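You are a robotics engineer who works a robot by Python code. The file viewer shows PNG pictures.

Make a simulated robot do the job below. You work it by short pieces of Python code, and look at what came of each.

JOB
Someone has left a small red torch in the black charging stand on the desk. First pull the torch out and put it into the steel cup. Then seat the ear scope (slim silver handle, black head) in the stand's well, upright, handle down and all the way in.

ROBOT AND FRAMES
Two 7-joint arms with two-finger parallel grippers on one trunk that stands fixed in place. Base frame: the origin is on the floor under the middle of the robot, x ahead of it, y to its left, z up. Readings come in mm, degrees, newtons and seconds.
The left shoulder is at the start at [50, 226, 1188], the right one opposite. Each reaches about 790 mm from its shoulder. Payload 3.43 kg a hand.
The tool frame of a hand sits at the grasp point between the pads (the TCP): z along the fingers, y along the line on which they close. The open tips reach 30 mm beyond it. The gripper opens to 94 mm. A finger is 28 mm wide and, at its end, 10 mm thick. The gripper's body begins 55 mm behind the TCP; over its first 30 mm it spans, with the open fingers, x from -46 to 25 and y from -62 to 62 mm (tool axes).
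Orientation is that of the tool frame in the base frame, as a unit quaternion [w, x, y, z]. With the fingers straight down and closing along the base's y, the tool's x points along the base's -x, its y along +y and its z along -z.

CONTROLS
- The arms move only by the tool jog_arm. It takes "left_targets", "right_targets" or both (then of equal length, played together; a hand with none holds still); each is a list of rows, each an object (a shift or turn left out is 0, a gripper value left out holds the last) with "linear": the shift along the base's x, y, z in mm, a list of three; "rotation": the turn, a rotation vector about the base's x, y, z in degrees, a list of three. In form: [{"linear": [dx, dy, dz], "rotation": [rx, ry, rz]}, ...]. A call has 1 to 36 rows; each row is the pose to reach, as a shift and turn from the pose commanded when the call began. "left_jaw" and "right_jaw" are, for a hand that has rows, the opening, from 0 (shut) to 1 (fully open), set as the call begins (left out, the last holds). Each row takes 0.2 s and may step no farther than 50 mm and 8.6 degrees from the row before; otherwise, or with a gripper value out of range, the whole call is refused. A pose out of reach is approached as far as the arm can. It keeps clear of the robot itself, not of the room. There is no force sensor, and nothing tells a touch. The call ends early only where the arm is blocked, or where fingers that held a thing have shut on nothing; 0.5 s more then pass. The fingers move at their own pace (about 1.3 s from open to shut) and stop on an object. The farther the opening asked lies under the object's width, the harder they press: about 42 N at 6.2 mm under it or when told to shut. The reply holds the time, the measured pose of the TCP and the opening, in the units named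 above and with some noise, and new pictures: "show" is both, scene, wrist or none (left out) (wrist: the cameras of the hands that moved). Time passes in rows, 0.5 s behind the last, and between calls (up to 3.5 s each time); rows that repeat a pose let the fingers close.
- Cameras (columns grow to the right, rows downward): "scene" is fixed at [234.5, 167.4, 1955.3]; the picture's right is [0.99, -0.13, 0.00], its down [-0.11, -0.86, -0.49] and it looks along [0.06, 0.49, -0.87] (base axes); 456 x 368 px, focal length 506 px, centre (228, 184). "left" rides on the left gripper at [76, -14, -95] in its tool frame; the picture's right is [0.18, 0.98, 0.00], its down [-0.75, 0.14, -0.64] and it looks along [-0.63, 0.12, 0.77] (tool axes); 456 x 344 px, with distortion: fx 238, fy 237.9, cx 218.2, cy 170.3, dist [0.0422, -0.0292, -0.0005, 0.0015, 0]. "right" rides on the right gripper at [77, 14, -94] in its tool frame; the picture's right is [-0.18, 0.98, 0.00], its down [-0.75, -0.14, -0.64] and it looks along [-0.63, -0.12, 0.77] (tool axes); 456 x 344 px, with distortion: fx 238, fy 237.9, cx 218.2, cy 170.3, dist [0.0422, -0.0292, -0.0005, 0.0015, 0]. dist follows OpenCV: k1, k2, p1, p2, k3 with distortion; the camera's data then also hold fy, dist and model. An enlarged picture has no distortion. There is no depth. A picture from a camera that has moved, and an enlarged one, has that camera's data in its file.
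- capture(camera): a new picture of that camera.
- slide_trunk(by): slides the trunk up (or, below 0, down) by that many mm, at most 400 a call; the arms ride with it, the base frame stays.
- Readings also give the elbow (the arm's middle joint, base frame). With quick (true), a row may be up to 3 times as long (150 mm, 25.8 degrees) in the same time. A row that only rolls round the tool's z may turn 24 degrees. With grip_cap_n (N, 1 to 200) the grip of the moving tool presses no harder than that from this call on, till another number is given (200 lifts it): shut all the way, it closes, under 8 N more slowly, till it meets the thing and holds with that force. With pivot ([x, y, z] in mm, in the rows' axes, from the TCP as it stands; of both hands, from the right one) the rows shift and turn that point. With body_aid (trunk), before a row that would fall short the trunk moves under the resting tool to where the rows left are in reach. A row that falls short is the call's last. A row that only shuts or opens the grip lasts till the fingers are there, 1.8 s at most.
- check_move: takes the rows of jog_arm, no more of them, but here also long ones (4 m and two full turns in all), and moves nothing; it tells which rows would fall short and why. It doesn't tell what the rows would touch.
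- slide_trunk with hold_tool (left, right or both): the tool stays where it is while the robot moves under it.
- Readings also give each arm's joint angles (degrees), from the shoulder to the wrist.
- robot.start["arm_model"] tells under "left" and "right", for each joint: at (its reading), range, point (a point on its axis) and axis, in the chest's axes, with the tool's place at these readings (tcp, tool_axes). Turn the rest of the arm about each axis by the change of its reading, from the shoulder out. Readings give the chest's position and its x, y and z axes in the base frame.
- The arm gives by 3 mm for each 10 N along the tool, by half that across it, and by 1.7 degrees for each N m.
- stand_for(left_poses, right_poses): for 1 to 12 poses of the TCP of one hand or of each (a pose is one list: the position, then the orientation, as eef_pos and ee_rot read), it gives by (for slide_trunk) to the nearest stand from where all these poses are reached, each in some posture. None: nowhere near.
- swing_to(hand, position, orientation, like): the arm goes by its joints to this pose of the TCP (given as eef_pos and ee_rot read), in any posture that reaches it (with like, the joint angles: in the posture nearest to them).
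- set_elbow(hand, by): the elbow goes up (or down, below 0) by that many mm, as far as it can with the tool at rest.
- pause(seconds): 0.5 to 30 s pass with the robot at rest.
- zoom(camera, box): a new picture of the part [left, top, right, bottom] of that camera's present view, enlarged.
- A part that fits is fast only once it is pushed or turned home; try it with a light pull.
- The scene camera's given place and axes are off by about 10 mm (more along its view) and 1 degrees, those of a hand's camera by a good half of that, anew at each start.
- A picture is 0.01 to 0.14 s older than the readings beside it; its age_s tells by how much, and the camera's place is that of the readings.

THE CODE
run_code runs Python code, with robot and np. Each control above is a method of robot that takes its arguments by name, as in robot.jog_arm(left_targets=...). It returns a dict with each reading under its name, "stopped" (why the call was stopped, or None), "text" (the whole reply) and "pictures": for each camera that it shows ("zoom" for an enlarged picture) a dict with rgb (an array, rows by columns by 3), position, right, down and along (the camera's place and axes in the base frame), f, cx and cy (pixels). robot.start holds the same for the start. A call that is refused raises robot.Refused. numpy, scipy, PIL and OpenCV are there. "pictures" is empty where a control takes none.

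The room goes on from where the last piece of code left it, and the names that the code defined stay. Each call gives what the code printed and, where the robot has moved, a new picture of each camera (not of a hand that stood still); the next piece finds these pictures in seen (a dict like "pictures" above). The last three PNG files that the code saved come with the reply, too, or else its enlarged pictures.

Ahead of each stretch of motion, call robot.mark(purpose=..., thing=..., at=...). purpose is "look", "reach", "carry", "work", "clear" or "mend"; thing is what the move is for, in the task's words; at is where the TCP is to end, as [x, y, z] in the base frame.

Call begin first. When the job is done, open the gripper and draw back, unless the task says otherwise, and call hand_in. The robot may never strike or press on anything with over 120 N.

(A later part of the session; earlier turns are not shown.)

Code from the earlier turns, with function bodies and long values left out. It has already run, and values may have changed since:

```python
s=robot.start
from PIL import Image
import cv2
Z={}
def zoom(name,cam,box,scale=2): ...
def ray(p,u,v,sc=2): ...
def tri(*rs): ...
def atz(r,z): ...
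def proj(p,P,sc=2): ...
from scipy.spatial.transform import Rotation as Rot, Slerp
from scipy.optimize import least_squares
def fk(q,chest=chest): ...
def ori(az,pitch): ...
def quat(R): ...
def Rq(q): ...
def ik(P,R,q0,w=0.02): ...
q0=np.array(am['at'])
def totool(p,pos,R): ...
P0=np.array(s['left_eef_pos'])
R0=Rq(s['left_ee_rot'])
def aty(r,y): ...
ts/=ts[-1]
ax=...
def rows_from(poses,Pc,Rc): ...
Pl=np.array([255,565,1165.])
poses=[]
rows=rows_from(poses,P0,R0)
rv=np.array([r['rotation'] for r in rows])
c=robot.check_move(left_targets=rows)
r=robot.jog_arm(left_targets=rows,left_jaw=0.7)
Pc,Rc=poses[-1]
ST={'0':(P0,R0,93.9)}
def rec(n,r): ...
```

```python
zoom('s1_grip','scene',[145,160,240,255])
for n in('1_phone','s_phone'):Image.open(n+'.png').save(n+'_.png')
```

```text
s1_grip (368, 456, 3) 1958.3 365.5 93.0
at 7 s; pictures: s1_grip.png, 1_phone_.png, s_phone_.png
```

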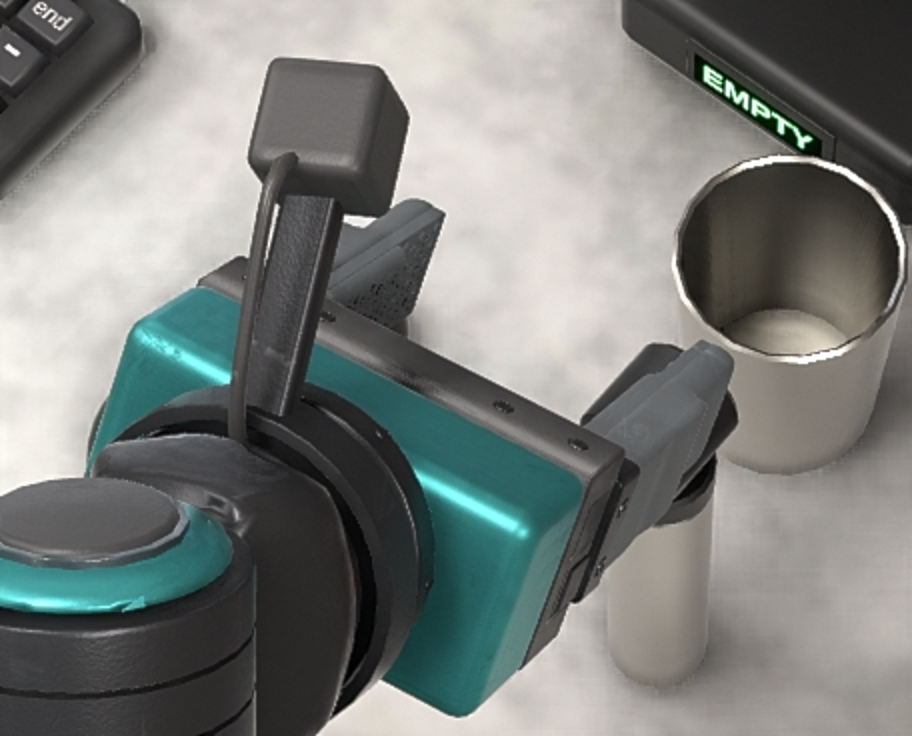

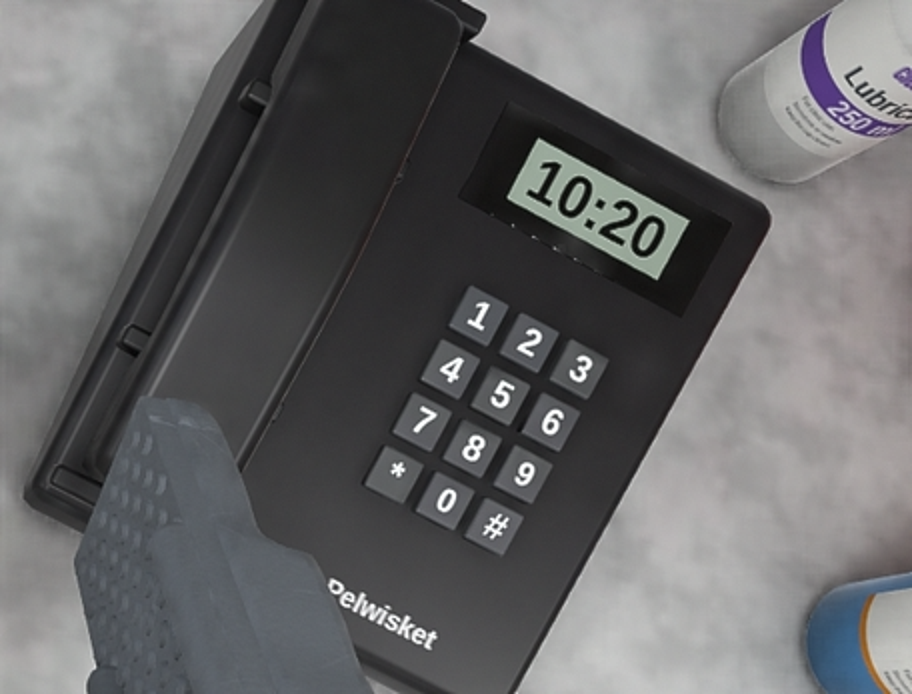

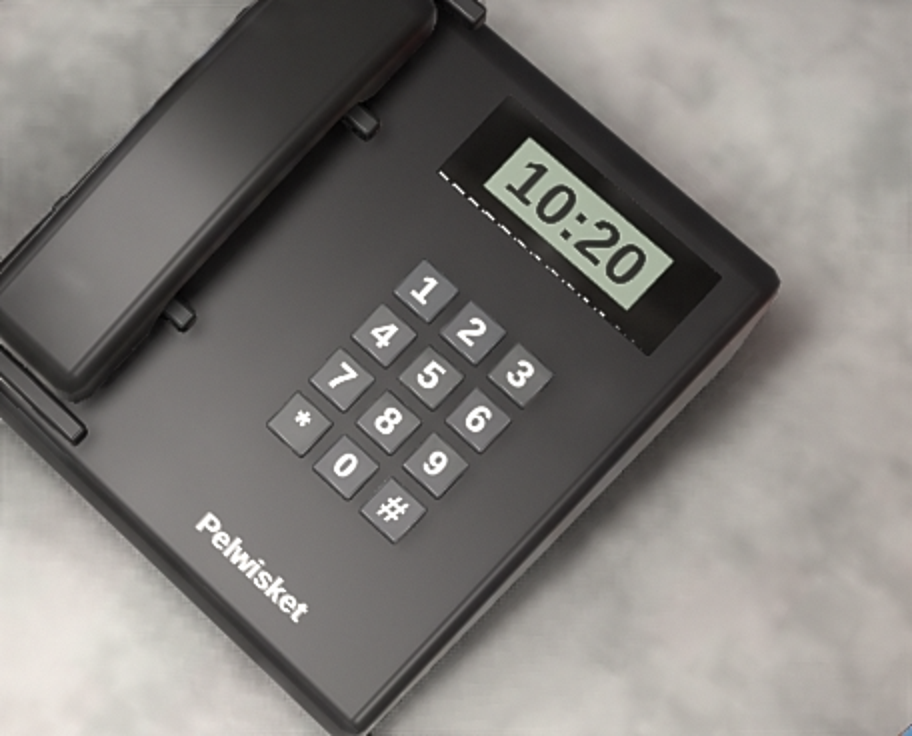

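View /workdir/runs/start0/1_kb.png

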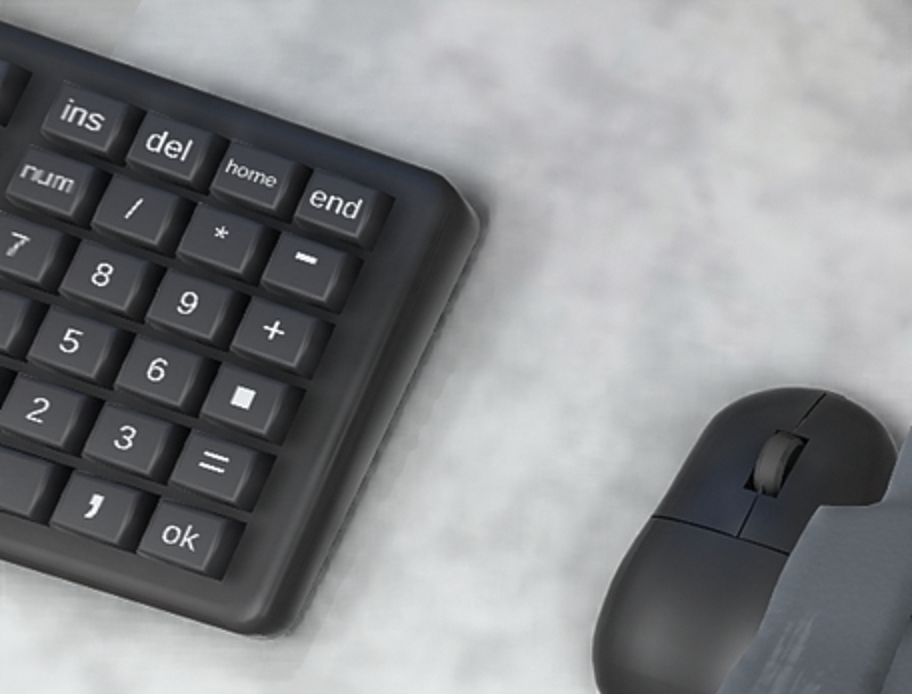

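View /workdir/runs/start0/s_kb.png

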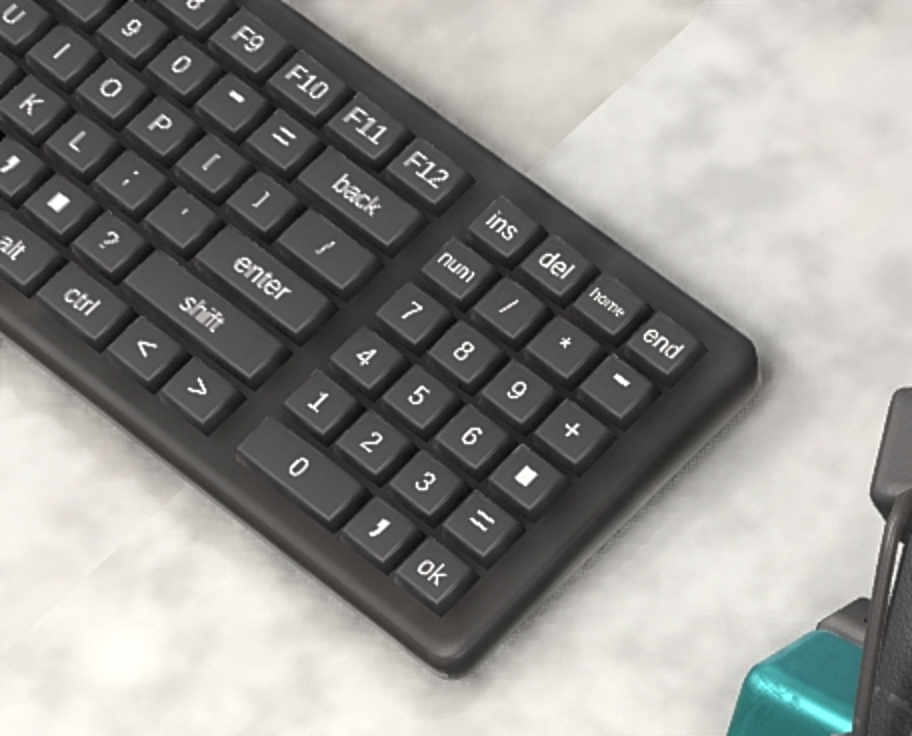

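```python
STOP={n:'1' for n in Z if n.startswith('1_')};STOP.update({'l_scope':'0','f_l':'0','f_r':'0','full0':'0','full1':'1'})
def stop_of(n):
    if n in STOP:return STOP[n]
    if n[0].isdigit():return n.split('_')[0]
    return None
OBS={
'tip':[('s_scope',222,509),('l_scope',792,250),('1_scope',358,609)],
'p1':[('1_phone',540,138),('s_phone',529,137)],'p2':[('1_phone',690,220),('s_phone',673,262)],
'p3':[('1_phone',658,281),('s_phone',630,311)],'p4':[('1_phone',507,197),('s_phone',484,185)],
'pstar':[('1_phone',398,470),('s_phone',303,419)],'phash':[('1_phone',495,526),('s_phone',393,509)],
'ksq':[('1_kb',243,398),('s_kb',526,476)],'kst':[('1_kb',222,235),('s_kb',565,343)],'kpl':[('1_kb',274,330),('s_kb',572,430)],'k8':[('1_kb',102,275),('s_kb',464,350)],'kc':[('1_kb',95,503),('s_kb',380,527)],
'dTL':[('1_cup',236,285),('s_stand',189,523)],'dTR':[('1_cup',419,353),('s_stand',387,659)],
'wBL':[('1_cup',334,128),('s_stand',375,377)],'wBR':[('1_cup',437,167),('s_stand',489,452)],'wTR':[('1_cup',455,43),('s_stand',499,345)],
}
# finger points: (picture,u,v,stop,side,name)
FO=[('f_r',344,95,'0',1,'a'),('f_r',267,256,'0',1,'b'),('f_l',612,83,'0',-1,'a'),('f_l',614,270,'0',-1,'b'),
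('1_fing',683,194,'1',1,'a'),('1_fing',631,329,'1',1,'b'),('1_fing',233,111,'1',-1,'a'),('1_fing',222,262,'1',-1,'b'),
('f_r',288,369,'0',1,'c'),('f_l',582,379,'0',-1,'c'),('1_fing',642,426,'1',1,'c'),('1_fing',211,358,'1',-1,'c'),
('f_r',529,254,'0',1,'d'),('f_l',398,188,'0',-1,'d'),('1_fing',830,324,'1',1,'d'),('1_fing',76,202,'1',-1,'d'),
('s1_grip',445,213,'1',-1,'a'),('s1_grip',700,340,'1',1,'a')]
FP0={'a':([13.5,0,30],[1,.5,.7]),'b':([-13.5,0,30],[1,.5,.7]),'c':([-14,-2,8],[3,3,8]),'d':([14,20,8],[3,8,8])}
CAL=dict(sc=np.zeros(6),h=np.zeros(6),st={})
def cam(n,cal=None):
    cal=cal or CAL;p=Z[n];q={k:v for k,v in p.items()};st=stop_of(n)
    if st is None:
        dR=Rot.from_rotvec(np.radians(cal['sc'][3:])).as_matrix();q['position']=p['position']+cal['sc'][:3]
    else:
        P,R,_=ST[st];e=cal['st'].get(st,np.zeros(6));E=Rot.from_rotvec(np.radians(e[3:])).as_matrix()
        dR=E@Rot.from_rotvec(R@np.radians(cal['h'][3:])).as_matrix();q['position']=P+e[:3]+E@(p['position']-P+R@cal['h'][:3])
    for k in('right','down','along'):q[k]=dR@p[k]
    return q
EXTRA=[]
def ba(verbose=True):
    global CAL,PT,FP
    names=list(OBS);sts=list(ST);fn=list(FP0)
    X0=np.r_[CAL['sc'],CAL['h'],np.zeros(6*len(sts)),np.ravel([FP0[k][0] for k in fn]),np.ravel([tri(*[ray(cam(n),u,v) for n,u,v in OBS[k]])[0] for k in names])]
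    def un(X):
        i=12+6*len(sts);j=i+3*len(fn)
        return dict(sc=X[:6],h=X[6:12],st=dict(zip(sts,X[12:i].reshape(-1,6)))),dict(zip(fn,X[i:j].reshape(-1,3))),dict(zip(names,X[j:].reshape(-1,3)))
    used={o[0] for k in OBS for o in OBS[k]}|{o[0] for o in FO}
    def f(X,show=False):
        cal,fp,pt=un(X);C={n:cam(n,cal) for n in used}
        res=[cal['sc']/[10,10,15,1,1,1],cal['h']/[5,5,5,.6,.6,.6]]+[e/[.3,.3,.3,.08,.08,.08] for e in cal['st'].values()]+[(fp[k]-FP0[k][0])/FP0[k][1] for k in fn]
        res.append([(fp['a'][0]+fp['b'][0])/.5])
        for k in names:
            for n,u,v in OBS[k]:
                e=proj(C[n],pt[k])[0]-[u,v];res.append(e/1.5)
                if show and np.abs(e).max()>2.5:print('  res',k,n,e.round(1))
        for n,u,v,st,sd,k in FO:
            P,R,w=ST[st];e=cal['st'][st];x=fp[k]
            W=P+e[:3]+Rot.from_rotvec(np.radians(e[3:])).as_matrix()@R@np.array([x[0],sd*(w/2+x[1]),x[2]])
            e=proj(C[n],W)[0]-[u,v];res.append(e/2.5)
            if show and np.abs(e).max()>3:print('  fres',k,n,sd,e.round(1))
        for g in EXTRA:res.append(np.atleast_1d(g(pt)))
        return np.concatenate(res)
    r=least_squares(f,X0,loss='soft_l1',f_scale=2);CAL,FP,PT=un(r.x);f(r.x,True)
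    sd=np.sqrt(np.diag(np.linalg.inv(r.jac.T@r.jac)));sdp=un(sd)
    print('cost',r.cost,'scene',CAL['sc'].round(2),'hand',CAL['h'].round(2),'+-',sdp[0]['h'].round(2))
    if verbose:
        print({k:v.round(2).tolist() for k,v in CAL['st'].items()});print({k:v.round(1).tolist() for k,v in FP.items()})
        for k in PT:print(k,PT[k].round(1),sdp[2][k].round(1))
EXTRA=[lambda p:(p['wTR'][:2]-p['wBR'][:2])/.4,lambda p:(p['wBL'][2]-p['wBR'][2])/.3,lambda p:(p['dTL'][2]-p['dTR'][2])/.3,lambda p:(p['p1'][2]-p['p2'][2])/.3]
ba()
def T(*o):return tri(*[ray(cam(n),u,v) for n,u,v in o])
print('base',T(('s_scope',351,626),('l_scope',385,132)))
print('collar',T(('s_scope',357,432),('l_scope',680,355)))
print('cup rim',T(('s_scope',508,169),('1_cup',469,493)))
```

```text
fres a f_r 1 [-0.9  4.9]
  fres a f_l -1 [-1.4  6.2]
  fres b f_l -1 [-0.8  5.1]
  fres a 1_fing 1 [ 3.5 -9.5]
  fres b 1_fing 1 [ 0.7 -8. ]
  fres a 1_fing -1 [ 3.6 -5.5]
  fres b 1_fing -1 [ 5.7 -4.2]
  fres c f_l -1 [-1.2  9.6]
  fres c 1_fing 1 [ -1.  -12.5]
  fres c 1_fing -1 [ 0.5 -6.5]
  fres d f_r 1 [-1.1  3.9]
  fres d f_l -1 [-6.   5.5]
  fres d 1_fing 1 [ -1.3 -10.6]
  fres d 1_fing -1 [ 3.  -9.7]
cost 62.89422497263378 scene [10.08 -0.51  9.39 -0.73 -1.1   0.62] hand [ 7.03 -2.27 -4.52 -0.16 -0.39 -0.48] +- [1.03 0.59 1.18 0.21 0.3  0.15]
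{'0': [0.06, 0.02, 0.04, 0.02, -0.01, -0.02], '1': [-0.06, -0.02, -0.04, -0.0, 0.01, -0.01]}
{'a': [13.3, 0.7, 30.0], 'b': [-13.4, 0.7, 29.9], 'c': [-14.5, -0.7, 8.2], 'd': [13.4, 14.8, 1.5]}
tip [ 264.3  575.3 1039. ] [0.5 0.8 1.8]
p1 [580.2 612.6 959.1] [3.4 1.8 3.7]
p2 [616.5 564.2 959.1] [3.7 1.5 3.7]
p3 [601.  551.4 951.3] [3.6 1.5 3.8]
p4 [563.4 600.1 952.7] [3.2 1.7 3.7]
pstar [493.7 535.1 927.6] [2.5 1.3 3.9]
phash [516.8 502.1 926.6] [2.8 1.2 4. ]
ksq [ 86.7 791.8 903.6] [2.5 3.7 5.1]
kst [ 99.  836.5 903.9] [2.5 4.2 5.2]
kpl [100.4 806.5 903.4] [2.4 4.  5.5]
k8 [ 69.3 836.3 905.2] [2.7 3.9 4.6]
kc [ 43.7 780.7 901.1] [2.8 3.3 4.4]
dTL [326.  790.3 927.2] [1.4 3.6 4.6]
dTR [366.2 750.4 927.2] [1.6 3.2 4.6]
wBL [371.9 818.5 937.7] [1.7 3.6 4. ]
wBR [394.9 795.9 937.7] [1.8 3.3 4. ]
wTR [394.7 795.8 982.7] [1.8 3.3 3.5]
base (array([295.9, 603.8, 896.6]), [0.3, 0.3])
collar (array([ 297. ,  605.3, 1007. ]), [0.3, 0.3])
cup rim (array([342.9, 686.4, 972.5]), [0.0, 0.0])
at 7 s; pictures: none, as the robot has not moved
```

```python
def warp(src,dst):
    h,w=dst['rgb'].shape[:2];u,v=np.meshgrid(np.arange(w),np.arange(h))
    d=dst['along']+((u-dst['cx'])/dst['f'])[...,None]*dst['right']+((v-dst['cy'])/dst['f'])[...,None]*dst['down']
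    m=proj(src,src['position']+d.reshape(-1,3)*100,1).reshape(h,w,2).astype(np.float32)
    return cv2.remap(src['rgb'],m[...,0],m[...,1],cv2.INTER_CUBIC,borderMode=cv2.BORDER_REPLICATE)
Z['fulls']=s['pictures']['scene']
def chk(a,b):
    A=cv2.cvtColor(warp(Z[a],Z[b]),cv2.COLOR_RGB2GRAY).astype(np.float32);B=cv2.GaussianBlur(cv2.cvtColor(Z[b]['rgb'],cv2.COLOR_RGB2GRAY).astype(np.float32),(0,0),1.5)
    cc,M=cv2.findTransformECC(A,B,np.eye(2,3,dtype=np.float32),cv2.MOTION_AFFINE,(3,200,1e-6))
    print(a,b,round(cc,3),M[:,:2].round(4).ravel(),'centre shift',(M@[228,173,1]-[228,173]).round(2))
for a,b in[('full0','f_l'),('full0','f_r'),('full0','l_scope'),('full1','1_fing'),('full1','1_scope'),('full1','1_cup'),('full1','1_phone'),('full1','1_kb'),('fulls','s_stand'),('fulls','s_phone')]:chk(a,b)
for n in('full0','f_l','full1','1_fing','1_scope'):
    q=totool(Z[n],*ST[stop_of(n)][:2]);print(n,q['position'].round(2),q['along'].round(4),q['down'].round(4),Z[n]['position'])
```

```text
full0 f_l 0.996 [ 1.0004e+00  8.0000e-04 -0.0000e+00  9.9980e-01] centre shift [0.79 0.68]
full0 f_r 0.997 [ 1.0010e+00 -1.0000e-03 -7.0000e-04  1.0012e+00] centre shift [0.51 0.43]
full0 l_scope 0.992 [9.983e-01 6.000e-04 2.900e-03 1.002e+00] centre shift [0.7  0.89]
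full1 1_fing 0.994 [ 9.9920e-01 -3.0000e-04  5.0000e-04  1.0001e+00] centre shift [0.59 0.51]
full1 1_scope 0.992 [ 9.989e-01 -1.200e-03  6.000e-04  9.970e-01] centre shift [1.7  1.66]
full1 1_cup 0.991 [1.0015e+00 5.0000e-04 1.4000e-03 1.0009e+00] centre shift [1.03 0.86]
full1 1_phone 0.995 [ 9.9910e-01 -9.0000e-04  5.0000e-04  1.0012e+00] centre shift [0.69 0.74]
full1 1_kb 0.984 [ 0.9973 -0.0038  0.0014  1.0044] centre shift [1.26 0.65]
fulls s_stand 0.985 [ 1.0079e+00 -7.0000e-04 -1.3000e-03  1.0029e+00] centre shift [2.19 1.43]
fulls s_phone 0.981 [ 1.0007 -0.0014 -0.0022  1.0002] centre shift [1.16 0.96]
full0 [ 75.93 -13.95 -94.7 ] [-0.6312  0.1179  0.7666] [-0.7534  0.1415 -0.6421] [ 198.5  290.  1301. ]
f_l [ 75.93 -13.95 -94.7 ] [-0.6312  0.1179  0.7666] [-0.7534  0.1415 -0.6421] [ 198.5  290.  1301. ]
full1 [ 75.39 -14.22 -96.93] [-0.6321  0.1182  0.7658] [-0.7528  0.1407 -0.6431] [ 228.8  552.7 1285.2]
1_fing [ 75.39 -14.22 -96.93] [-0.6321  0.1182  0.7658] [-0.7528  0.1407 -0.6431] [ 228.8  552.7 1285.2]
1_scope [ 75.39 -14.22 -96.93] [-0.6321  0.1182  0.7658] [-0.7528  0.1407 -0.6431] [ 228.8  552.7 1285.2]
at 7 s; pictures: none, as the robot has not moved
```

```python
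for i in range(4):
    c=robot.capture(camera='left');print({k:v for k,v in c.items() if k not in('pictures','text')},c['pictures']['left']['position'],c['pictures']['left']['along'])
print(c['text'])
print(fk(np.array(r['left_joint angles']))[0],fk(q0)[0])
a=Z['full0']['rgb'];b=c['pictures']['left']['rgb']
Image.fromarray(np.vstack([a[90:290],b[90:290]])).resize((912,800),Image.BICUBIC).save('cmp.png')
```

```text
{'stopped': None, 'taken': ''} [ 228.8  552.7 1285.2] [ 0.2031  0.0785 -0.976 ]
{'stopped': None, 'taken': ''} [ 228.8  552.7 1285.2] [ 0.2031  0.0785 -0.976 ]
{'stopped': None, 'taken': ''} [ 228.8  552.7 1285.2] [ 0.2031  0.0785 -0.976 ]
{'stopped': None, 'taken': ''} [ 228.8  552.7 1285.2] [ 0.2031  0.0785 -0.976 ]
taken
[ 253.97659387  566.8275892  1164.56770944] [ 273.4  305.7 1205.9]
at 7 s; pictures: cmp.png
```

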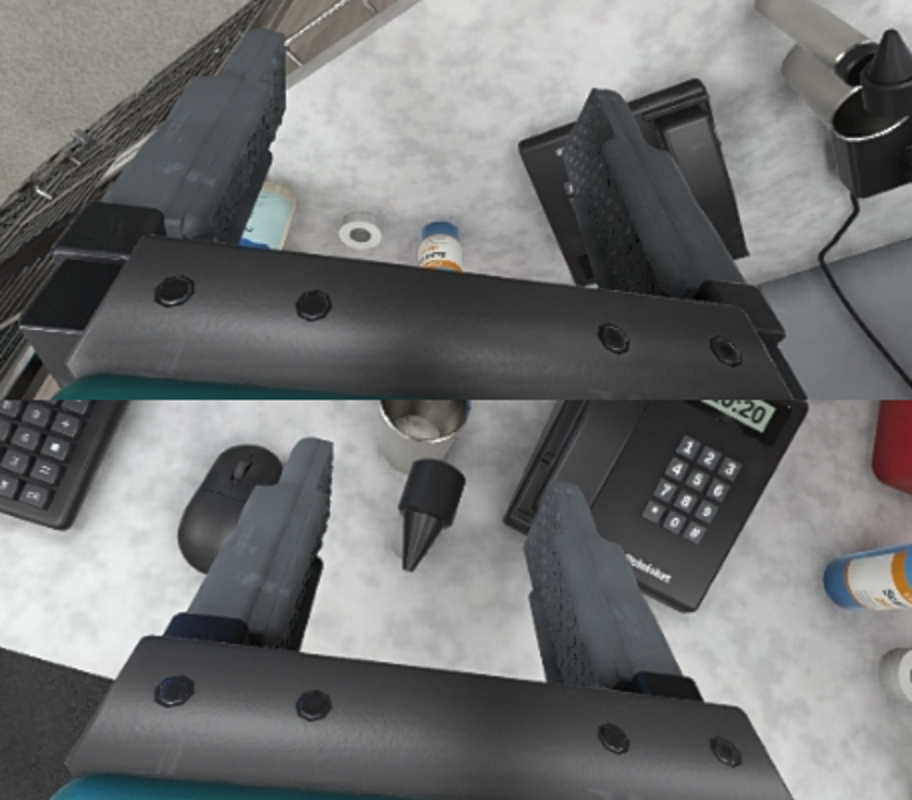

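```python
def ray(p,u,v,sc=2):
    u=(u+.5)/sc; v=(v+.5)/sc
    if p.get('dist') is not None:
        K=np.array([[p['f'],0,p['cx']],[0,p.get('fy',p['f']),p['cy']],[0,0,1]])
        x,y=cv2.undistortPoints(np.array([[[u,v]]],float),K,np.array(p['dist']))[0,0]
    else: x,y=(u-p['cx'])/p['f'],(v-p['cy'])/p['f']
    d=p['along']+x*p['right']+y*p['down']
    return np.array(p['position'],float),d/np.linalg.norm(d)
def proj(p,P,sc=2):
    P=np.atleast_2d(np.array(P,float))-p['position']
    x=P@p['right']/(P@p['along']);y=P@p['down']/(P@p['along'])
    if p.get('dist') is not None:
        k1,k2,p1,p2,k3=p['dist'];r2=x*x+y*y;k=1+k1*r2+k2*r2*r2+k3*r2**3
        x,y=x*k+2*p1*x*y+p2*(r2+2*x*x),y*k+p1*(r2+2*y*y)+2*p2*x*y
    return np.stack([(x*p['f']+p['cx'])*sc-.5,(y*p.get('fy',p['f'])+p['cy'])*sc-.5],-1)
ct=totool(Z['full0'],P0,R0);CT=np.stack([ct['right'],ct['down'],ct['along']],1);cp=np.array([75.8,-14,-95.2])
def campose(p):
    R=Rot.from_matrix(np.stack([p['right'],p['down'],p['along']],1)@CT.T).as_matrix();return p['position']-R@cp,R
def rec(n,r):
    p=robot.capture(camera='left')['pictures']['left'];Z[n+'_full']=p;P,R=campose(p);ST[n]=(P,R,r['left_width'])
    print('stop',n,'cam-derived',P.round(1),'read',r['left_eef_pos'],'cmd',np.round(Pc,1),'rot err',np.degrees(Rot.from_matrix(R@Rc.T).as_rotvec()).round(2))
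ST['0']=campose(Z['full0'])+(93.9,);rec('1',r)
ba()
print('base',T(('s_scope',351,626),('l_scope',385,132)))
print('collar',T(('s_scope',357,432),('l_scope',680,355)))
print('cup rim',T(('s_scope',508,169),('1_cup',469,493)))
zt=PT['wTR'][2];cs=cam('s_stand')
W=np.array([atz(ray(cs,*uv),zt) for uv in[(369,258),(512,351),(622,237)]]);print(W,np.linalg.norm(W[0]-W[1]),np.linalg.norm(W[2]-W[1]),(W[0]+W[2])/2)
wc=(W[0]+W[2])/2
print('torch top',tri(ray(cs,510,118),(wc,np.array([0,0,1.]))))
```

```text
stop 1 cam-derived [ 254.4  564.2 1166. ] read [255.6, 565.5, 1165.2] cmd [ 255.  565. 1165.] rot err [-0.13 -0.14 -0.08]
  fres a 1_fing 1 [ 3.1 -1.7]
  fres c 1_fing 1 [-1.7 -3.2]
cost 14.413793119110103 scene [ 6.55  2.46  3.56 -0.77 -1.32  0.66] hand [ 6.46 -2.41 -3.64 -0.13 -0.47 -0.63] +- [0.95 0.56 1.12 0.18 0.28 0.13]
{'0': [0.03, 0.04, 0.05, 0.02, -0.0, -0.01], '1': [-0.03, -0.04, -0.05, -0.0, 0.01, -0.01]}
{'a': [13.2, 0.5, 30.0], 'b': [-13.3, 0.4, 29.8], 'c': [-13.4, -1.4, 7.2], 'd': [14.0, 13.7, 0.5]}
tip [ 264.4  574.9 1038.7] [0.5 0.8 1.8]
p1 [578.5 612.2 960.1] [3.3 1.8 3.5]
p2 [614.7 564.1 960.1] [3.6 1.5 3.5]
p3 [599.2 551.3 952.5] [3.5 1.4 3.6]
p4 [561.8 599.7 953.7] [3.1 1.7 3.5]
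pstar [492.6 534.8 928.9] [2.5 1.3 3.7]
phash [515.6 502.1 928.1] [2.7 1.2 3.8]
ksq [ 88.7 787.1 907.9] [2.2 3.6 5. ]
kst [100.9 831.1 908.3] [2.2 4.1 5. ]
kpl [102.3 801.4 908. ] [2.2 3.9 5.3]
k8 [ 71.4 831.1 909.1] [2.4 3.8 4.5]
kc [ 46.1 776.4 904.8] [2.5 3.2 4.3]
dTL [325.7 789.1 926.7] [1.4 3.6 4.5]
dTR [365.8 749.4 926.7] [1.6 3.1 4.4]
wBL [371.3 817.  937.5] [1.6 3.5 3.8]
wBR [394.2 794.6 937.5] [1.7 3.2 3.8]
wTR [394.  794.6 982.4] [1.7 3.2 3.3]
base (array([296. , 603.2, 896.9]), [0.4, 0.4])
collar (array([ 296.7,  604.5, 1007.3]), [0.2, 0.2])
cup rim (array([342.4, 685.3, 972.9]), [0.0, 0.0])
[[368.2 819.9 982.4]
 [396.3 792.5 982.4]
 [424.9 819.9 982.4]] 39.247547694091665 39.60707007593464 [396.55 819.9  982.4 ]
torch top (array([ 396.5,  819.9, 1031.4]), [0.1, 0.1])
at 7 s; pictures: none, as the robot has not moved
```

```python
from scipy.interpolate import BPoly
def ease(N):
    w=np.ones(N)
    if N>=5:w[0]=w[-1]=.35;w[1]=w[-2]=.75
    elif N>=3:w[0]=w[-1]=.55
    return np.cumsum(w)/w.sum()
def bez(ctrl,R1,N):
    c=np.array([Pc]+[np.array(x,float) for x in ctrl]);B=BPoly(c[:,None,:],[0,1]);u=np.linspace(0,1,400);pp=B(u)
    L=np.r_[0,np.cumsum(np.linalg.norm(np.diff(pp,axis=0),axis=1))];S=Slerp([0,1],Rot.from_matrix([Rc,R1]))
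    return [(B(np.interp(t*L[-1],L,u)),S(min(t,1)).as_matrix()) for t in ease(N)]
def go(poses,name=None,check=True,**kw):
    global Pc,Rc,r
    rows=rows_from(poses,Pc,Rc)
    if check:
        c=robot.check_move(left_targets=rows)
        if 'every row is in reach' not in c['text']:print('NOT MOVED:',c['text']);return
    r=robot.jog_arm(left_targets=rows,**kw);Pc,Rc=poses[-1]
    print({k:r[k] for k in('stopped','time_s','left_eef_pos','left_width','left_joint angles','left_elbow','chest position')})
    if r['stopped']:print(r['text'])
    if name:rec(name,r)
RG=ori(45,32);GZ=17
G=np.array([396.5,820,1016.]);Pg=G-GZ*RG[:,2];Ppre=Pg-70*RG[:,2]+[0,0,5]
print(Pg,Ppre)
robot.mark(purpose='reach',thing='red torch',at=Ppre.round(1).tolist())
go(bez([Ppre-80*RG[:,2]+[0,0,25]],RG,10),'2')
zoom('2_all','left',[110,20,330,230])
```

```text
[ 386.30577049  809.80577049 1025.00862749] [ 344.32953132  767.82953132 1067.10297599]
{'stopped': None, 'time_s': 9.7, 'left_eef_pos': [296.1, 720.3, 1134.7], 'left_width': 66.0, 'left_joint angles': [61.4, 124.6, -70.4, 102.4, -115.6, 33.2, 48.7], 'left_elbow': [-84.6, 486.2, 1269.1], 'chest position': [-1.2, 1.4, 1188.0]}
stop 2 cam-derived [ 295.7  718.6 1135. ] read [296.1, 720.3, 1134.7] cmd [ 296.4  719.9 1134.5] rot err [ 0.19 -0.12 -0.09]
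2_all (347, 456, 3) 396.9 225.3 247.3
at 10 s; pictures: scene, left, 2_all.png
```

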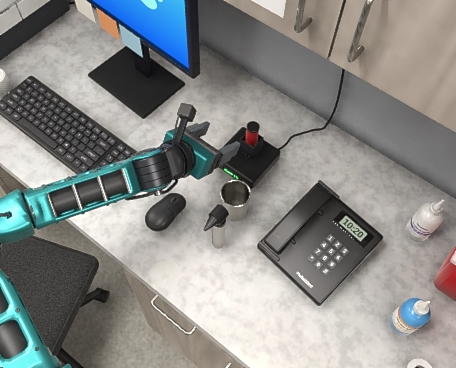

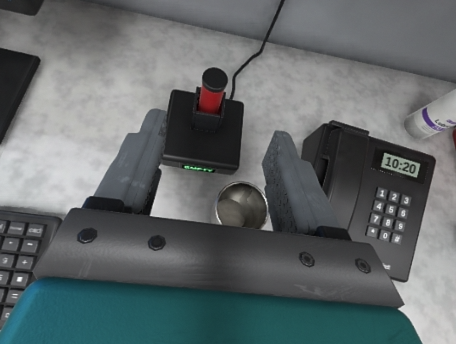

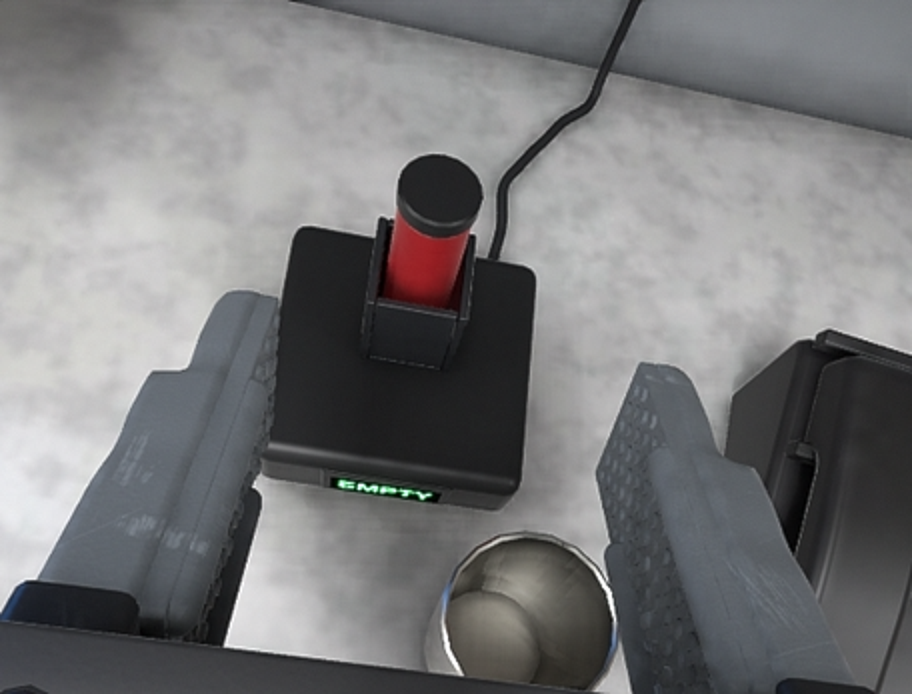

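```python
zoom('2_kb','left',[0,205,90,290]);zoom('s2_grip','scene',[170,100,270,185]);zoom('2_cup','left',[170,150,280,235])
zoom('2_phone','left',[335,140,435,255]);zoom('2_well','left',[170,62,250,137]);Image.open('2_cup.png').save('2_cup_.png')
```

```text
2_kb (347, 456, 3) 976.8 933.0 -141.2
s2_grip (368, 456, 3) 2188.7 262.6 363.7
2_cup (347, 456, 3) 972.9 200.6 82.8
2_phone (347, 456, 3) 725.7 -272.3 91.3
2_well (347, 456, 3) 1111.3 266.2 501.7
at 10 s; pictures: 2_phone.png, 2_well.png, 2_cup_.png
```

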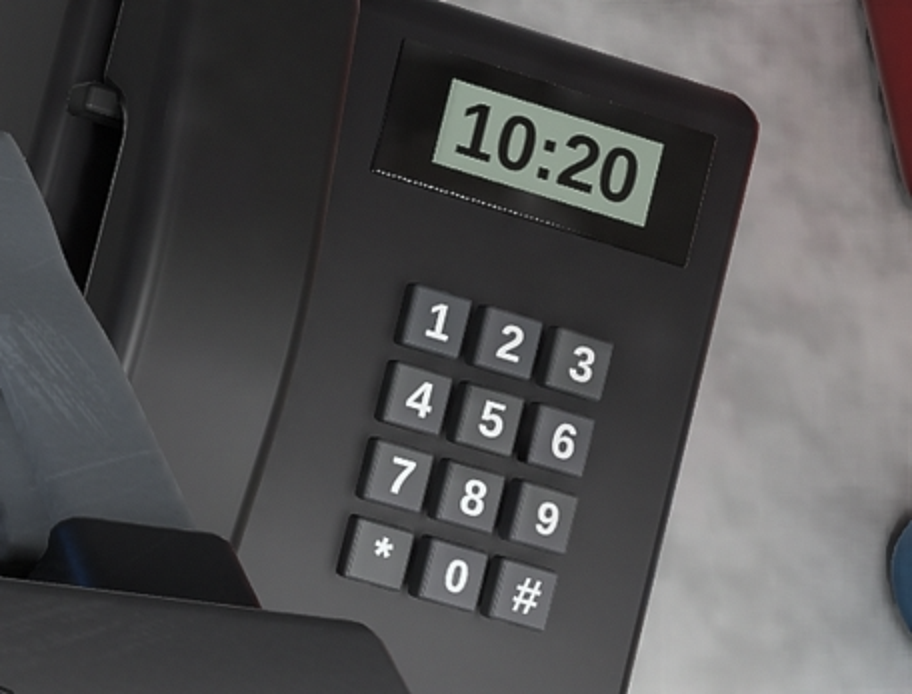

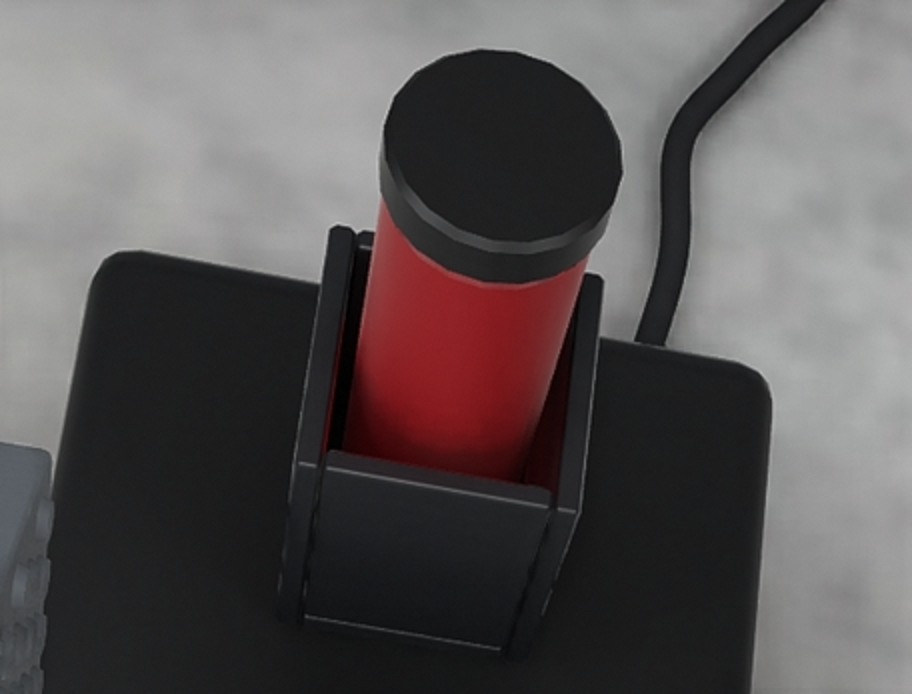

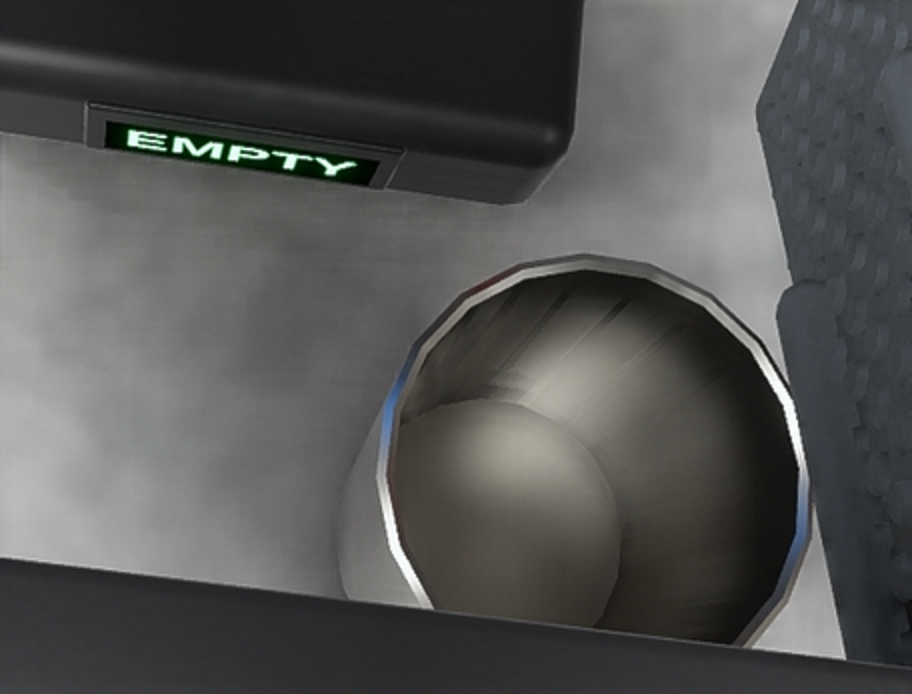

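View /workdir/runs/start0/2_kb.png

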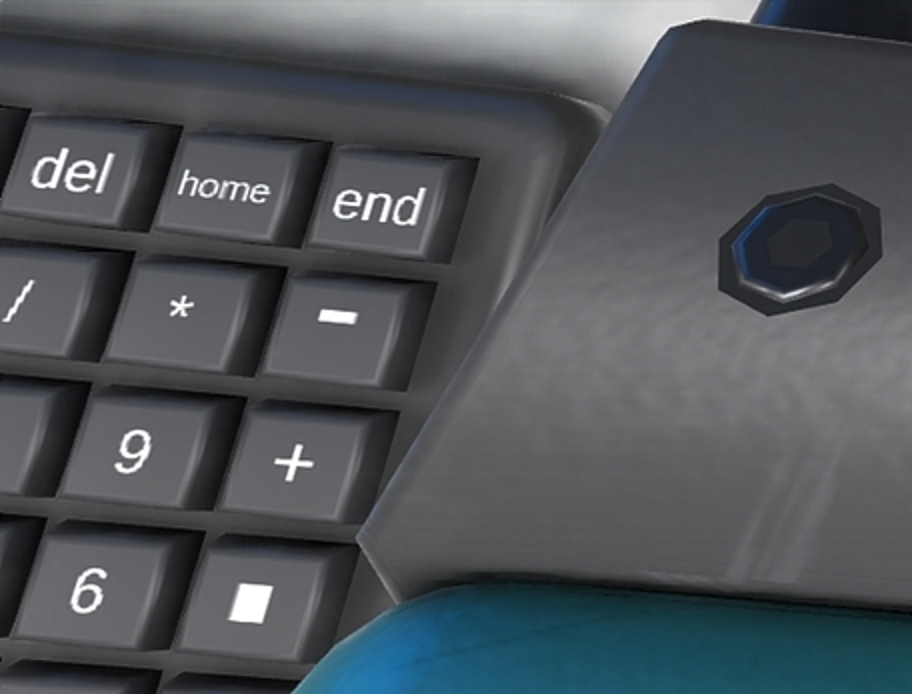

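View /workdir/runs/start0/s2_grip.png

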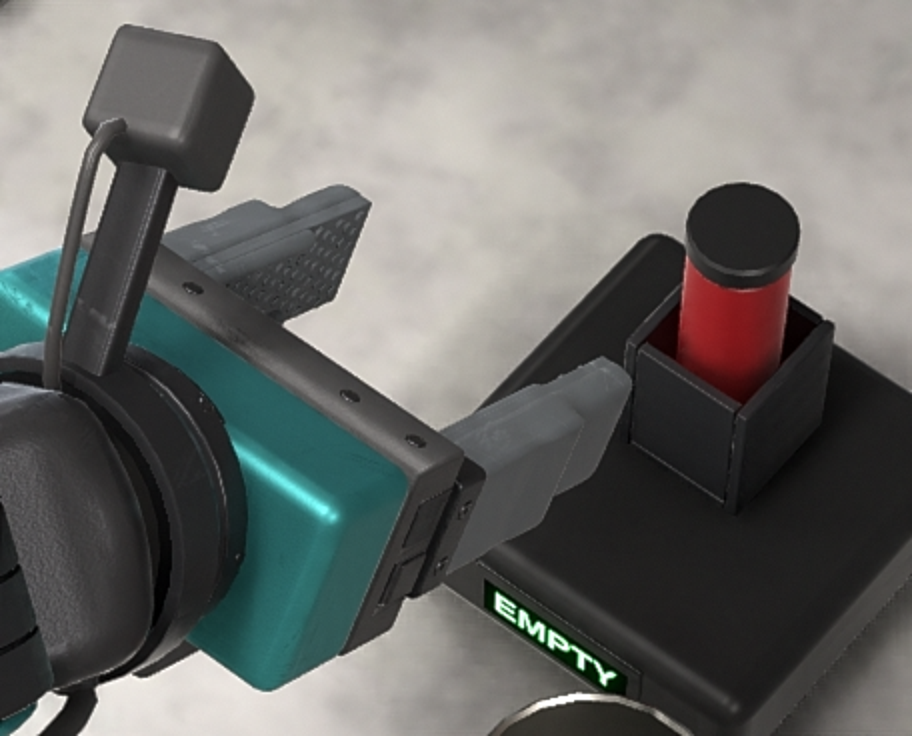

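```python
def add(k,*o):OBS.setdefault(k,[]).extend(o)
add('p1',('2_phone',453,78));add('p2',('2_phone',664,144));add('p3',('2_phone',644,227));add('p4',('2_phone',432,161));add('pstar',('2_phone',384,548));add('phash',('2_phone',527,596))
add('ksq',('2_kb',251,603));add('kst',('2_kb',181,307));add('kpl',('2_kb',293,463))
add('dTL',('2_cup',89,102));add('dTR',('2_cup',403,151))
add('wBL',('2_well',305,616));add('wBR',('2_well',502,650));add('wTR',('2_well',549,505))
add('wTL',('2_well',326,466),('s_stand',385,263))
add('ttop',('2_well',503,146),('s_stand',510,118))
add('cup',('s_scope',508,169),('1_cup',469,493),('2_cup',594,477))
add('sbase',('s_scope',351,626),('l_scope',385,132))
FO+=[('s2_grip',371,203,'2',-1,'a'),('s2_grip',333,300,'2',-1,'b'),('s2_grip',603,356,'2',1,'a'),('2_cup',756,108,'2',1,'b')]
EXTRA+=[lambda p:(p['wTL'][:2]-p['wBL'][:2])/.4,lambda p:(p['wTL'][2]-p['wTR'][2])/.3]
ba()
zt=PT['wTR'][2];c2=cam('2_well')
W=np.array([atz(ray(c2,*uv),zt) for uv in[(297,461),(579,510),(603,277),(331,226)]]);print(W,W.mean(0),np.linalg.norm(W-np.roll(W,1,0),axis=1))
print('cup dia',np.linalg.norm(atz(ray(cam('2_cup'),378,477),PT['cup'][2])-atz(ray(cam('2_cup'),810,477),PT['cup'][2])))
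print('cap dia',np.linalg.norm(atz(ray(c2,382,135),PT['ttop'][2]-1)-atz(ray(c2,622,172),PT['ttop'][2]-1)))
```

```text
res wTR s_stand [ 0.9 -3.4]
  fres a 1_fing 1 [ 3.  -1.7]
  fres c 1_fing 1 [-1.8 -3.1]
cost 22.687621352788874 scene [ 7.11  1.59  3.02 -0.71 -1.27  0.65] hand [ 6.96 -2.15 -4.02 -0.04 -0.53 -0.58] +- [0.63 0.35 0.84 0.11 0.14 0.09]
{'0': [-0.03, 0.05, 0.05, 0.02, -0.0, 0.01], '1': [-0.01, -0.04, -0.11, 0.01, 0.02, -0.02], '2': [0.04, -0.01, 0.05, -0.01, -0.0, 0.03]}
{'a': [13.3, 0.6, 30.1], 'b': [-13.3, 0.5, 29.9], 'c': [-13.1, -1.3, 6.9], 'd': [14.4, 13.7, 0.1]}
tip [ 264.2  574.9 1038.5] [0.4 0.6 1.3]
p1 [578.5 612.5 959.3] [1.3 0.8 1.6]
p2 [614.7 564.5 959.3] [1.4 0.8 1.6]
p3 [598.8 551.3 952.2] [1.4 0.8 1.7]
p4 [561.6 599.9 953.2] [1.3 0.8 1.6]
pstar [492.3 534.9 928.9] [1.  0.7 1.7]
phash [515.  502.1 928.4] [1.1 0.8 1.7]
ksq [ 88.8 785.9 910.6] [1.  1.  1.6]
kst [101.  829.5 911.4] [1.  1.2 1.7]
kpl [102.5 799.6 911.6] [0.9 1.1 1.7]
k8 [ 71.6 829.7 912. ] [1.3 2.  2.9]
kc [ 46.3 775.3 907.6] [1.3 1.6 2.7]
dTL [325.6 789.5 926.8] [0.7 1.  1.6]
dTR [365.6 749.4 926.8] [0.7 0.9 1.6]
wBL [371.4 817.8 936.6] [0.7 1.  1.6]
wBR [394.  795.3 936.6] [0.8 1.  1.6]
wTR [393.9 795.3 982.3] [0.8 0.9 1.4]
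wTL [371.4 818.  982.4] [0.7 1.  1.4]
ttop [ 396.5  820.9 1030.2] [0.8 1.  1.4]
cup [341.9 685.5 972.5] [0.6 0.7 1.3]
sbase [296.  603.7 896. ] [0.7 2.  3.6]
[[368.5 820.8 982.3]
 [397.1 792.6 982.3]
 [424.6 820.4 982.3]
 [395.9 848.7 982.3]] [396.525 820.625 982.3  ] [39.10460331 40.16466108 39.1035804  40.30607895]
cup dia 67.14774754226681
cap dia 30.02165884823824
at 10 s; pictures: none, as the robot has not moved
```

```python
OFF=np.array([.65,1.05,-.75])
G=np.array([396.5,820.8,1022.]);Pg=G-GZ*RG[:,2]+OFF
robot.mark(purpose='reach',thing='red torch',at=Pg.round(1).tolist())
go(bez([Pg-55*RG[:,2],Pg],RG,9),'3')
zoom('3_grip','left',[140,80,300,220]);zoom('s3_grip','scene',[205,85,305,185])
P,R,_=ST['3'];print('top predicted',proj(cam('3_grip'),PT['ttop']),'in tool',R.T@(PT['ttop']-P))
```

```text
{'stopped': None, 'time_s': 12.0, 'left_eef_pos': [386.9, 811.4, 1029.6], 'left_width': 66.0, 'left_joint angles': [57.3, 96.4, -75.2, 65.4, -111.7, 21.0, 37.6], 'left_elbow': [39.3, 530.7, 1200.6], 'chest position': [-1.3, 1.5, 1188.0]}
stop 3 cam-derived [ 386.1  810.2 1031.3] read [386.9, 811.4, 1029.6] cmd [ 387.   811.7 1030.3] rot err [ 0.15 -0.14 -0.13]
3_grip (347, 456, 3) 592.3 223.7 223.2
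s3_grip (368, 456, 3) 1860.4 128.6 364.3
top predicted [[455.86730754 323.08571376]] in tool [ 6.90038272 -0.26165759 13.29878087]
at 12 s; pictures: scene, left, 3_grip.png, s3_grip.png
```

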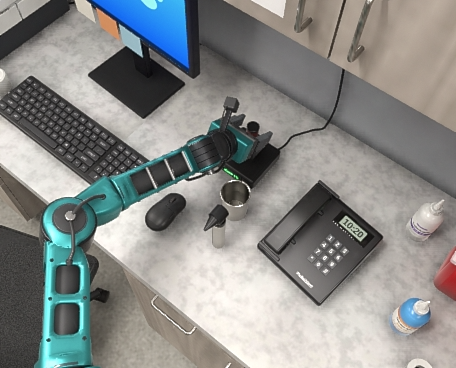

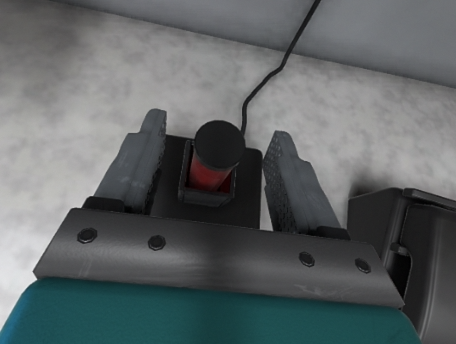

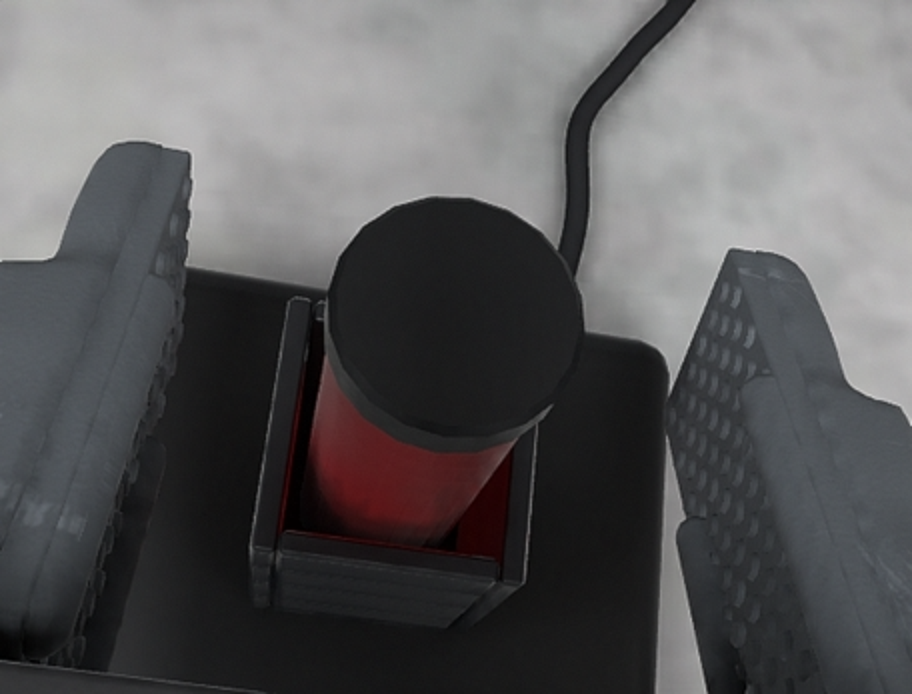

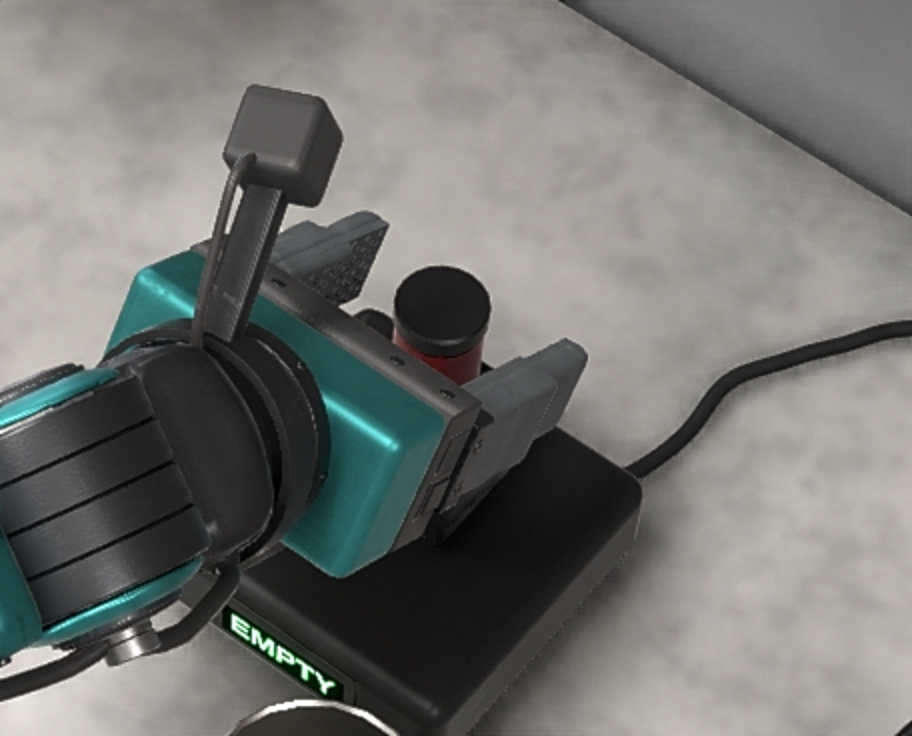

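```python
zoom('3_well','left',[165,115,255,215])
robot.mark(purpose='reach',thing='red torch',at=Pg.round(1).tolist())
go([(Pc,Rc)],'4',check=False,left_jaw=0.0)
zoom('4_grip','left',[140,80,300,220]);zoom('s4_grip','scene',[205,85,305,185])
```

```text
3_well (347, 456, 3) 826.4 256.4 191.5
{'stopped': None, 'time_s': 12.9, 'left_eef_pos': [386.3, 811.9, 1029.5], 'left_width': 28.7, 'left_joint angles': [57.3, 96.3, -75.1, 65.2, -111.5, 21.1, 37.3], 'left_elbow': [41.0, 528.6, 1198.6], 'chest position': [-1.2, 1.5, 1188.0]}
stop 4 cam-derived [ 387.2  811.6 1030.5] read [386.3, 811.9, 1029.5] cmd [ 387.   811.7 1030.3] rot err [ 0.32 -0.14 -0.06]
4_grip (347, 456, 3) 592.3 223.7 223.2
s4_grip (368, 456, 3) 1860.4 128.6 364.3
at 13 s; pictures: scene, left, 3_well.png, 4_grip.png, s4_grip.png
```

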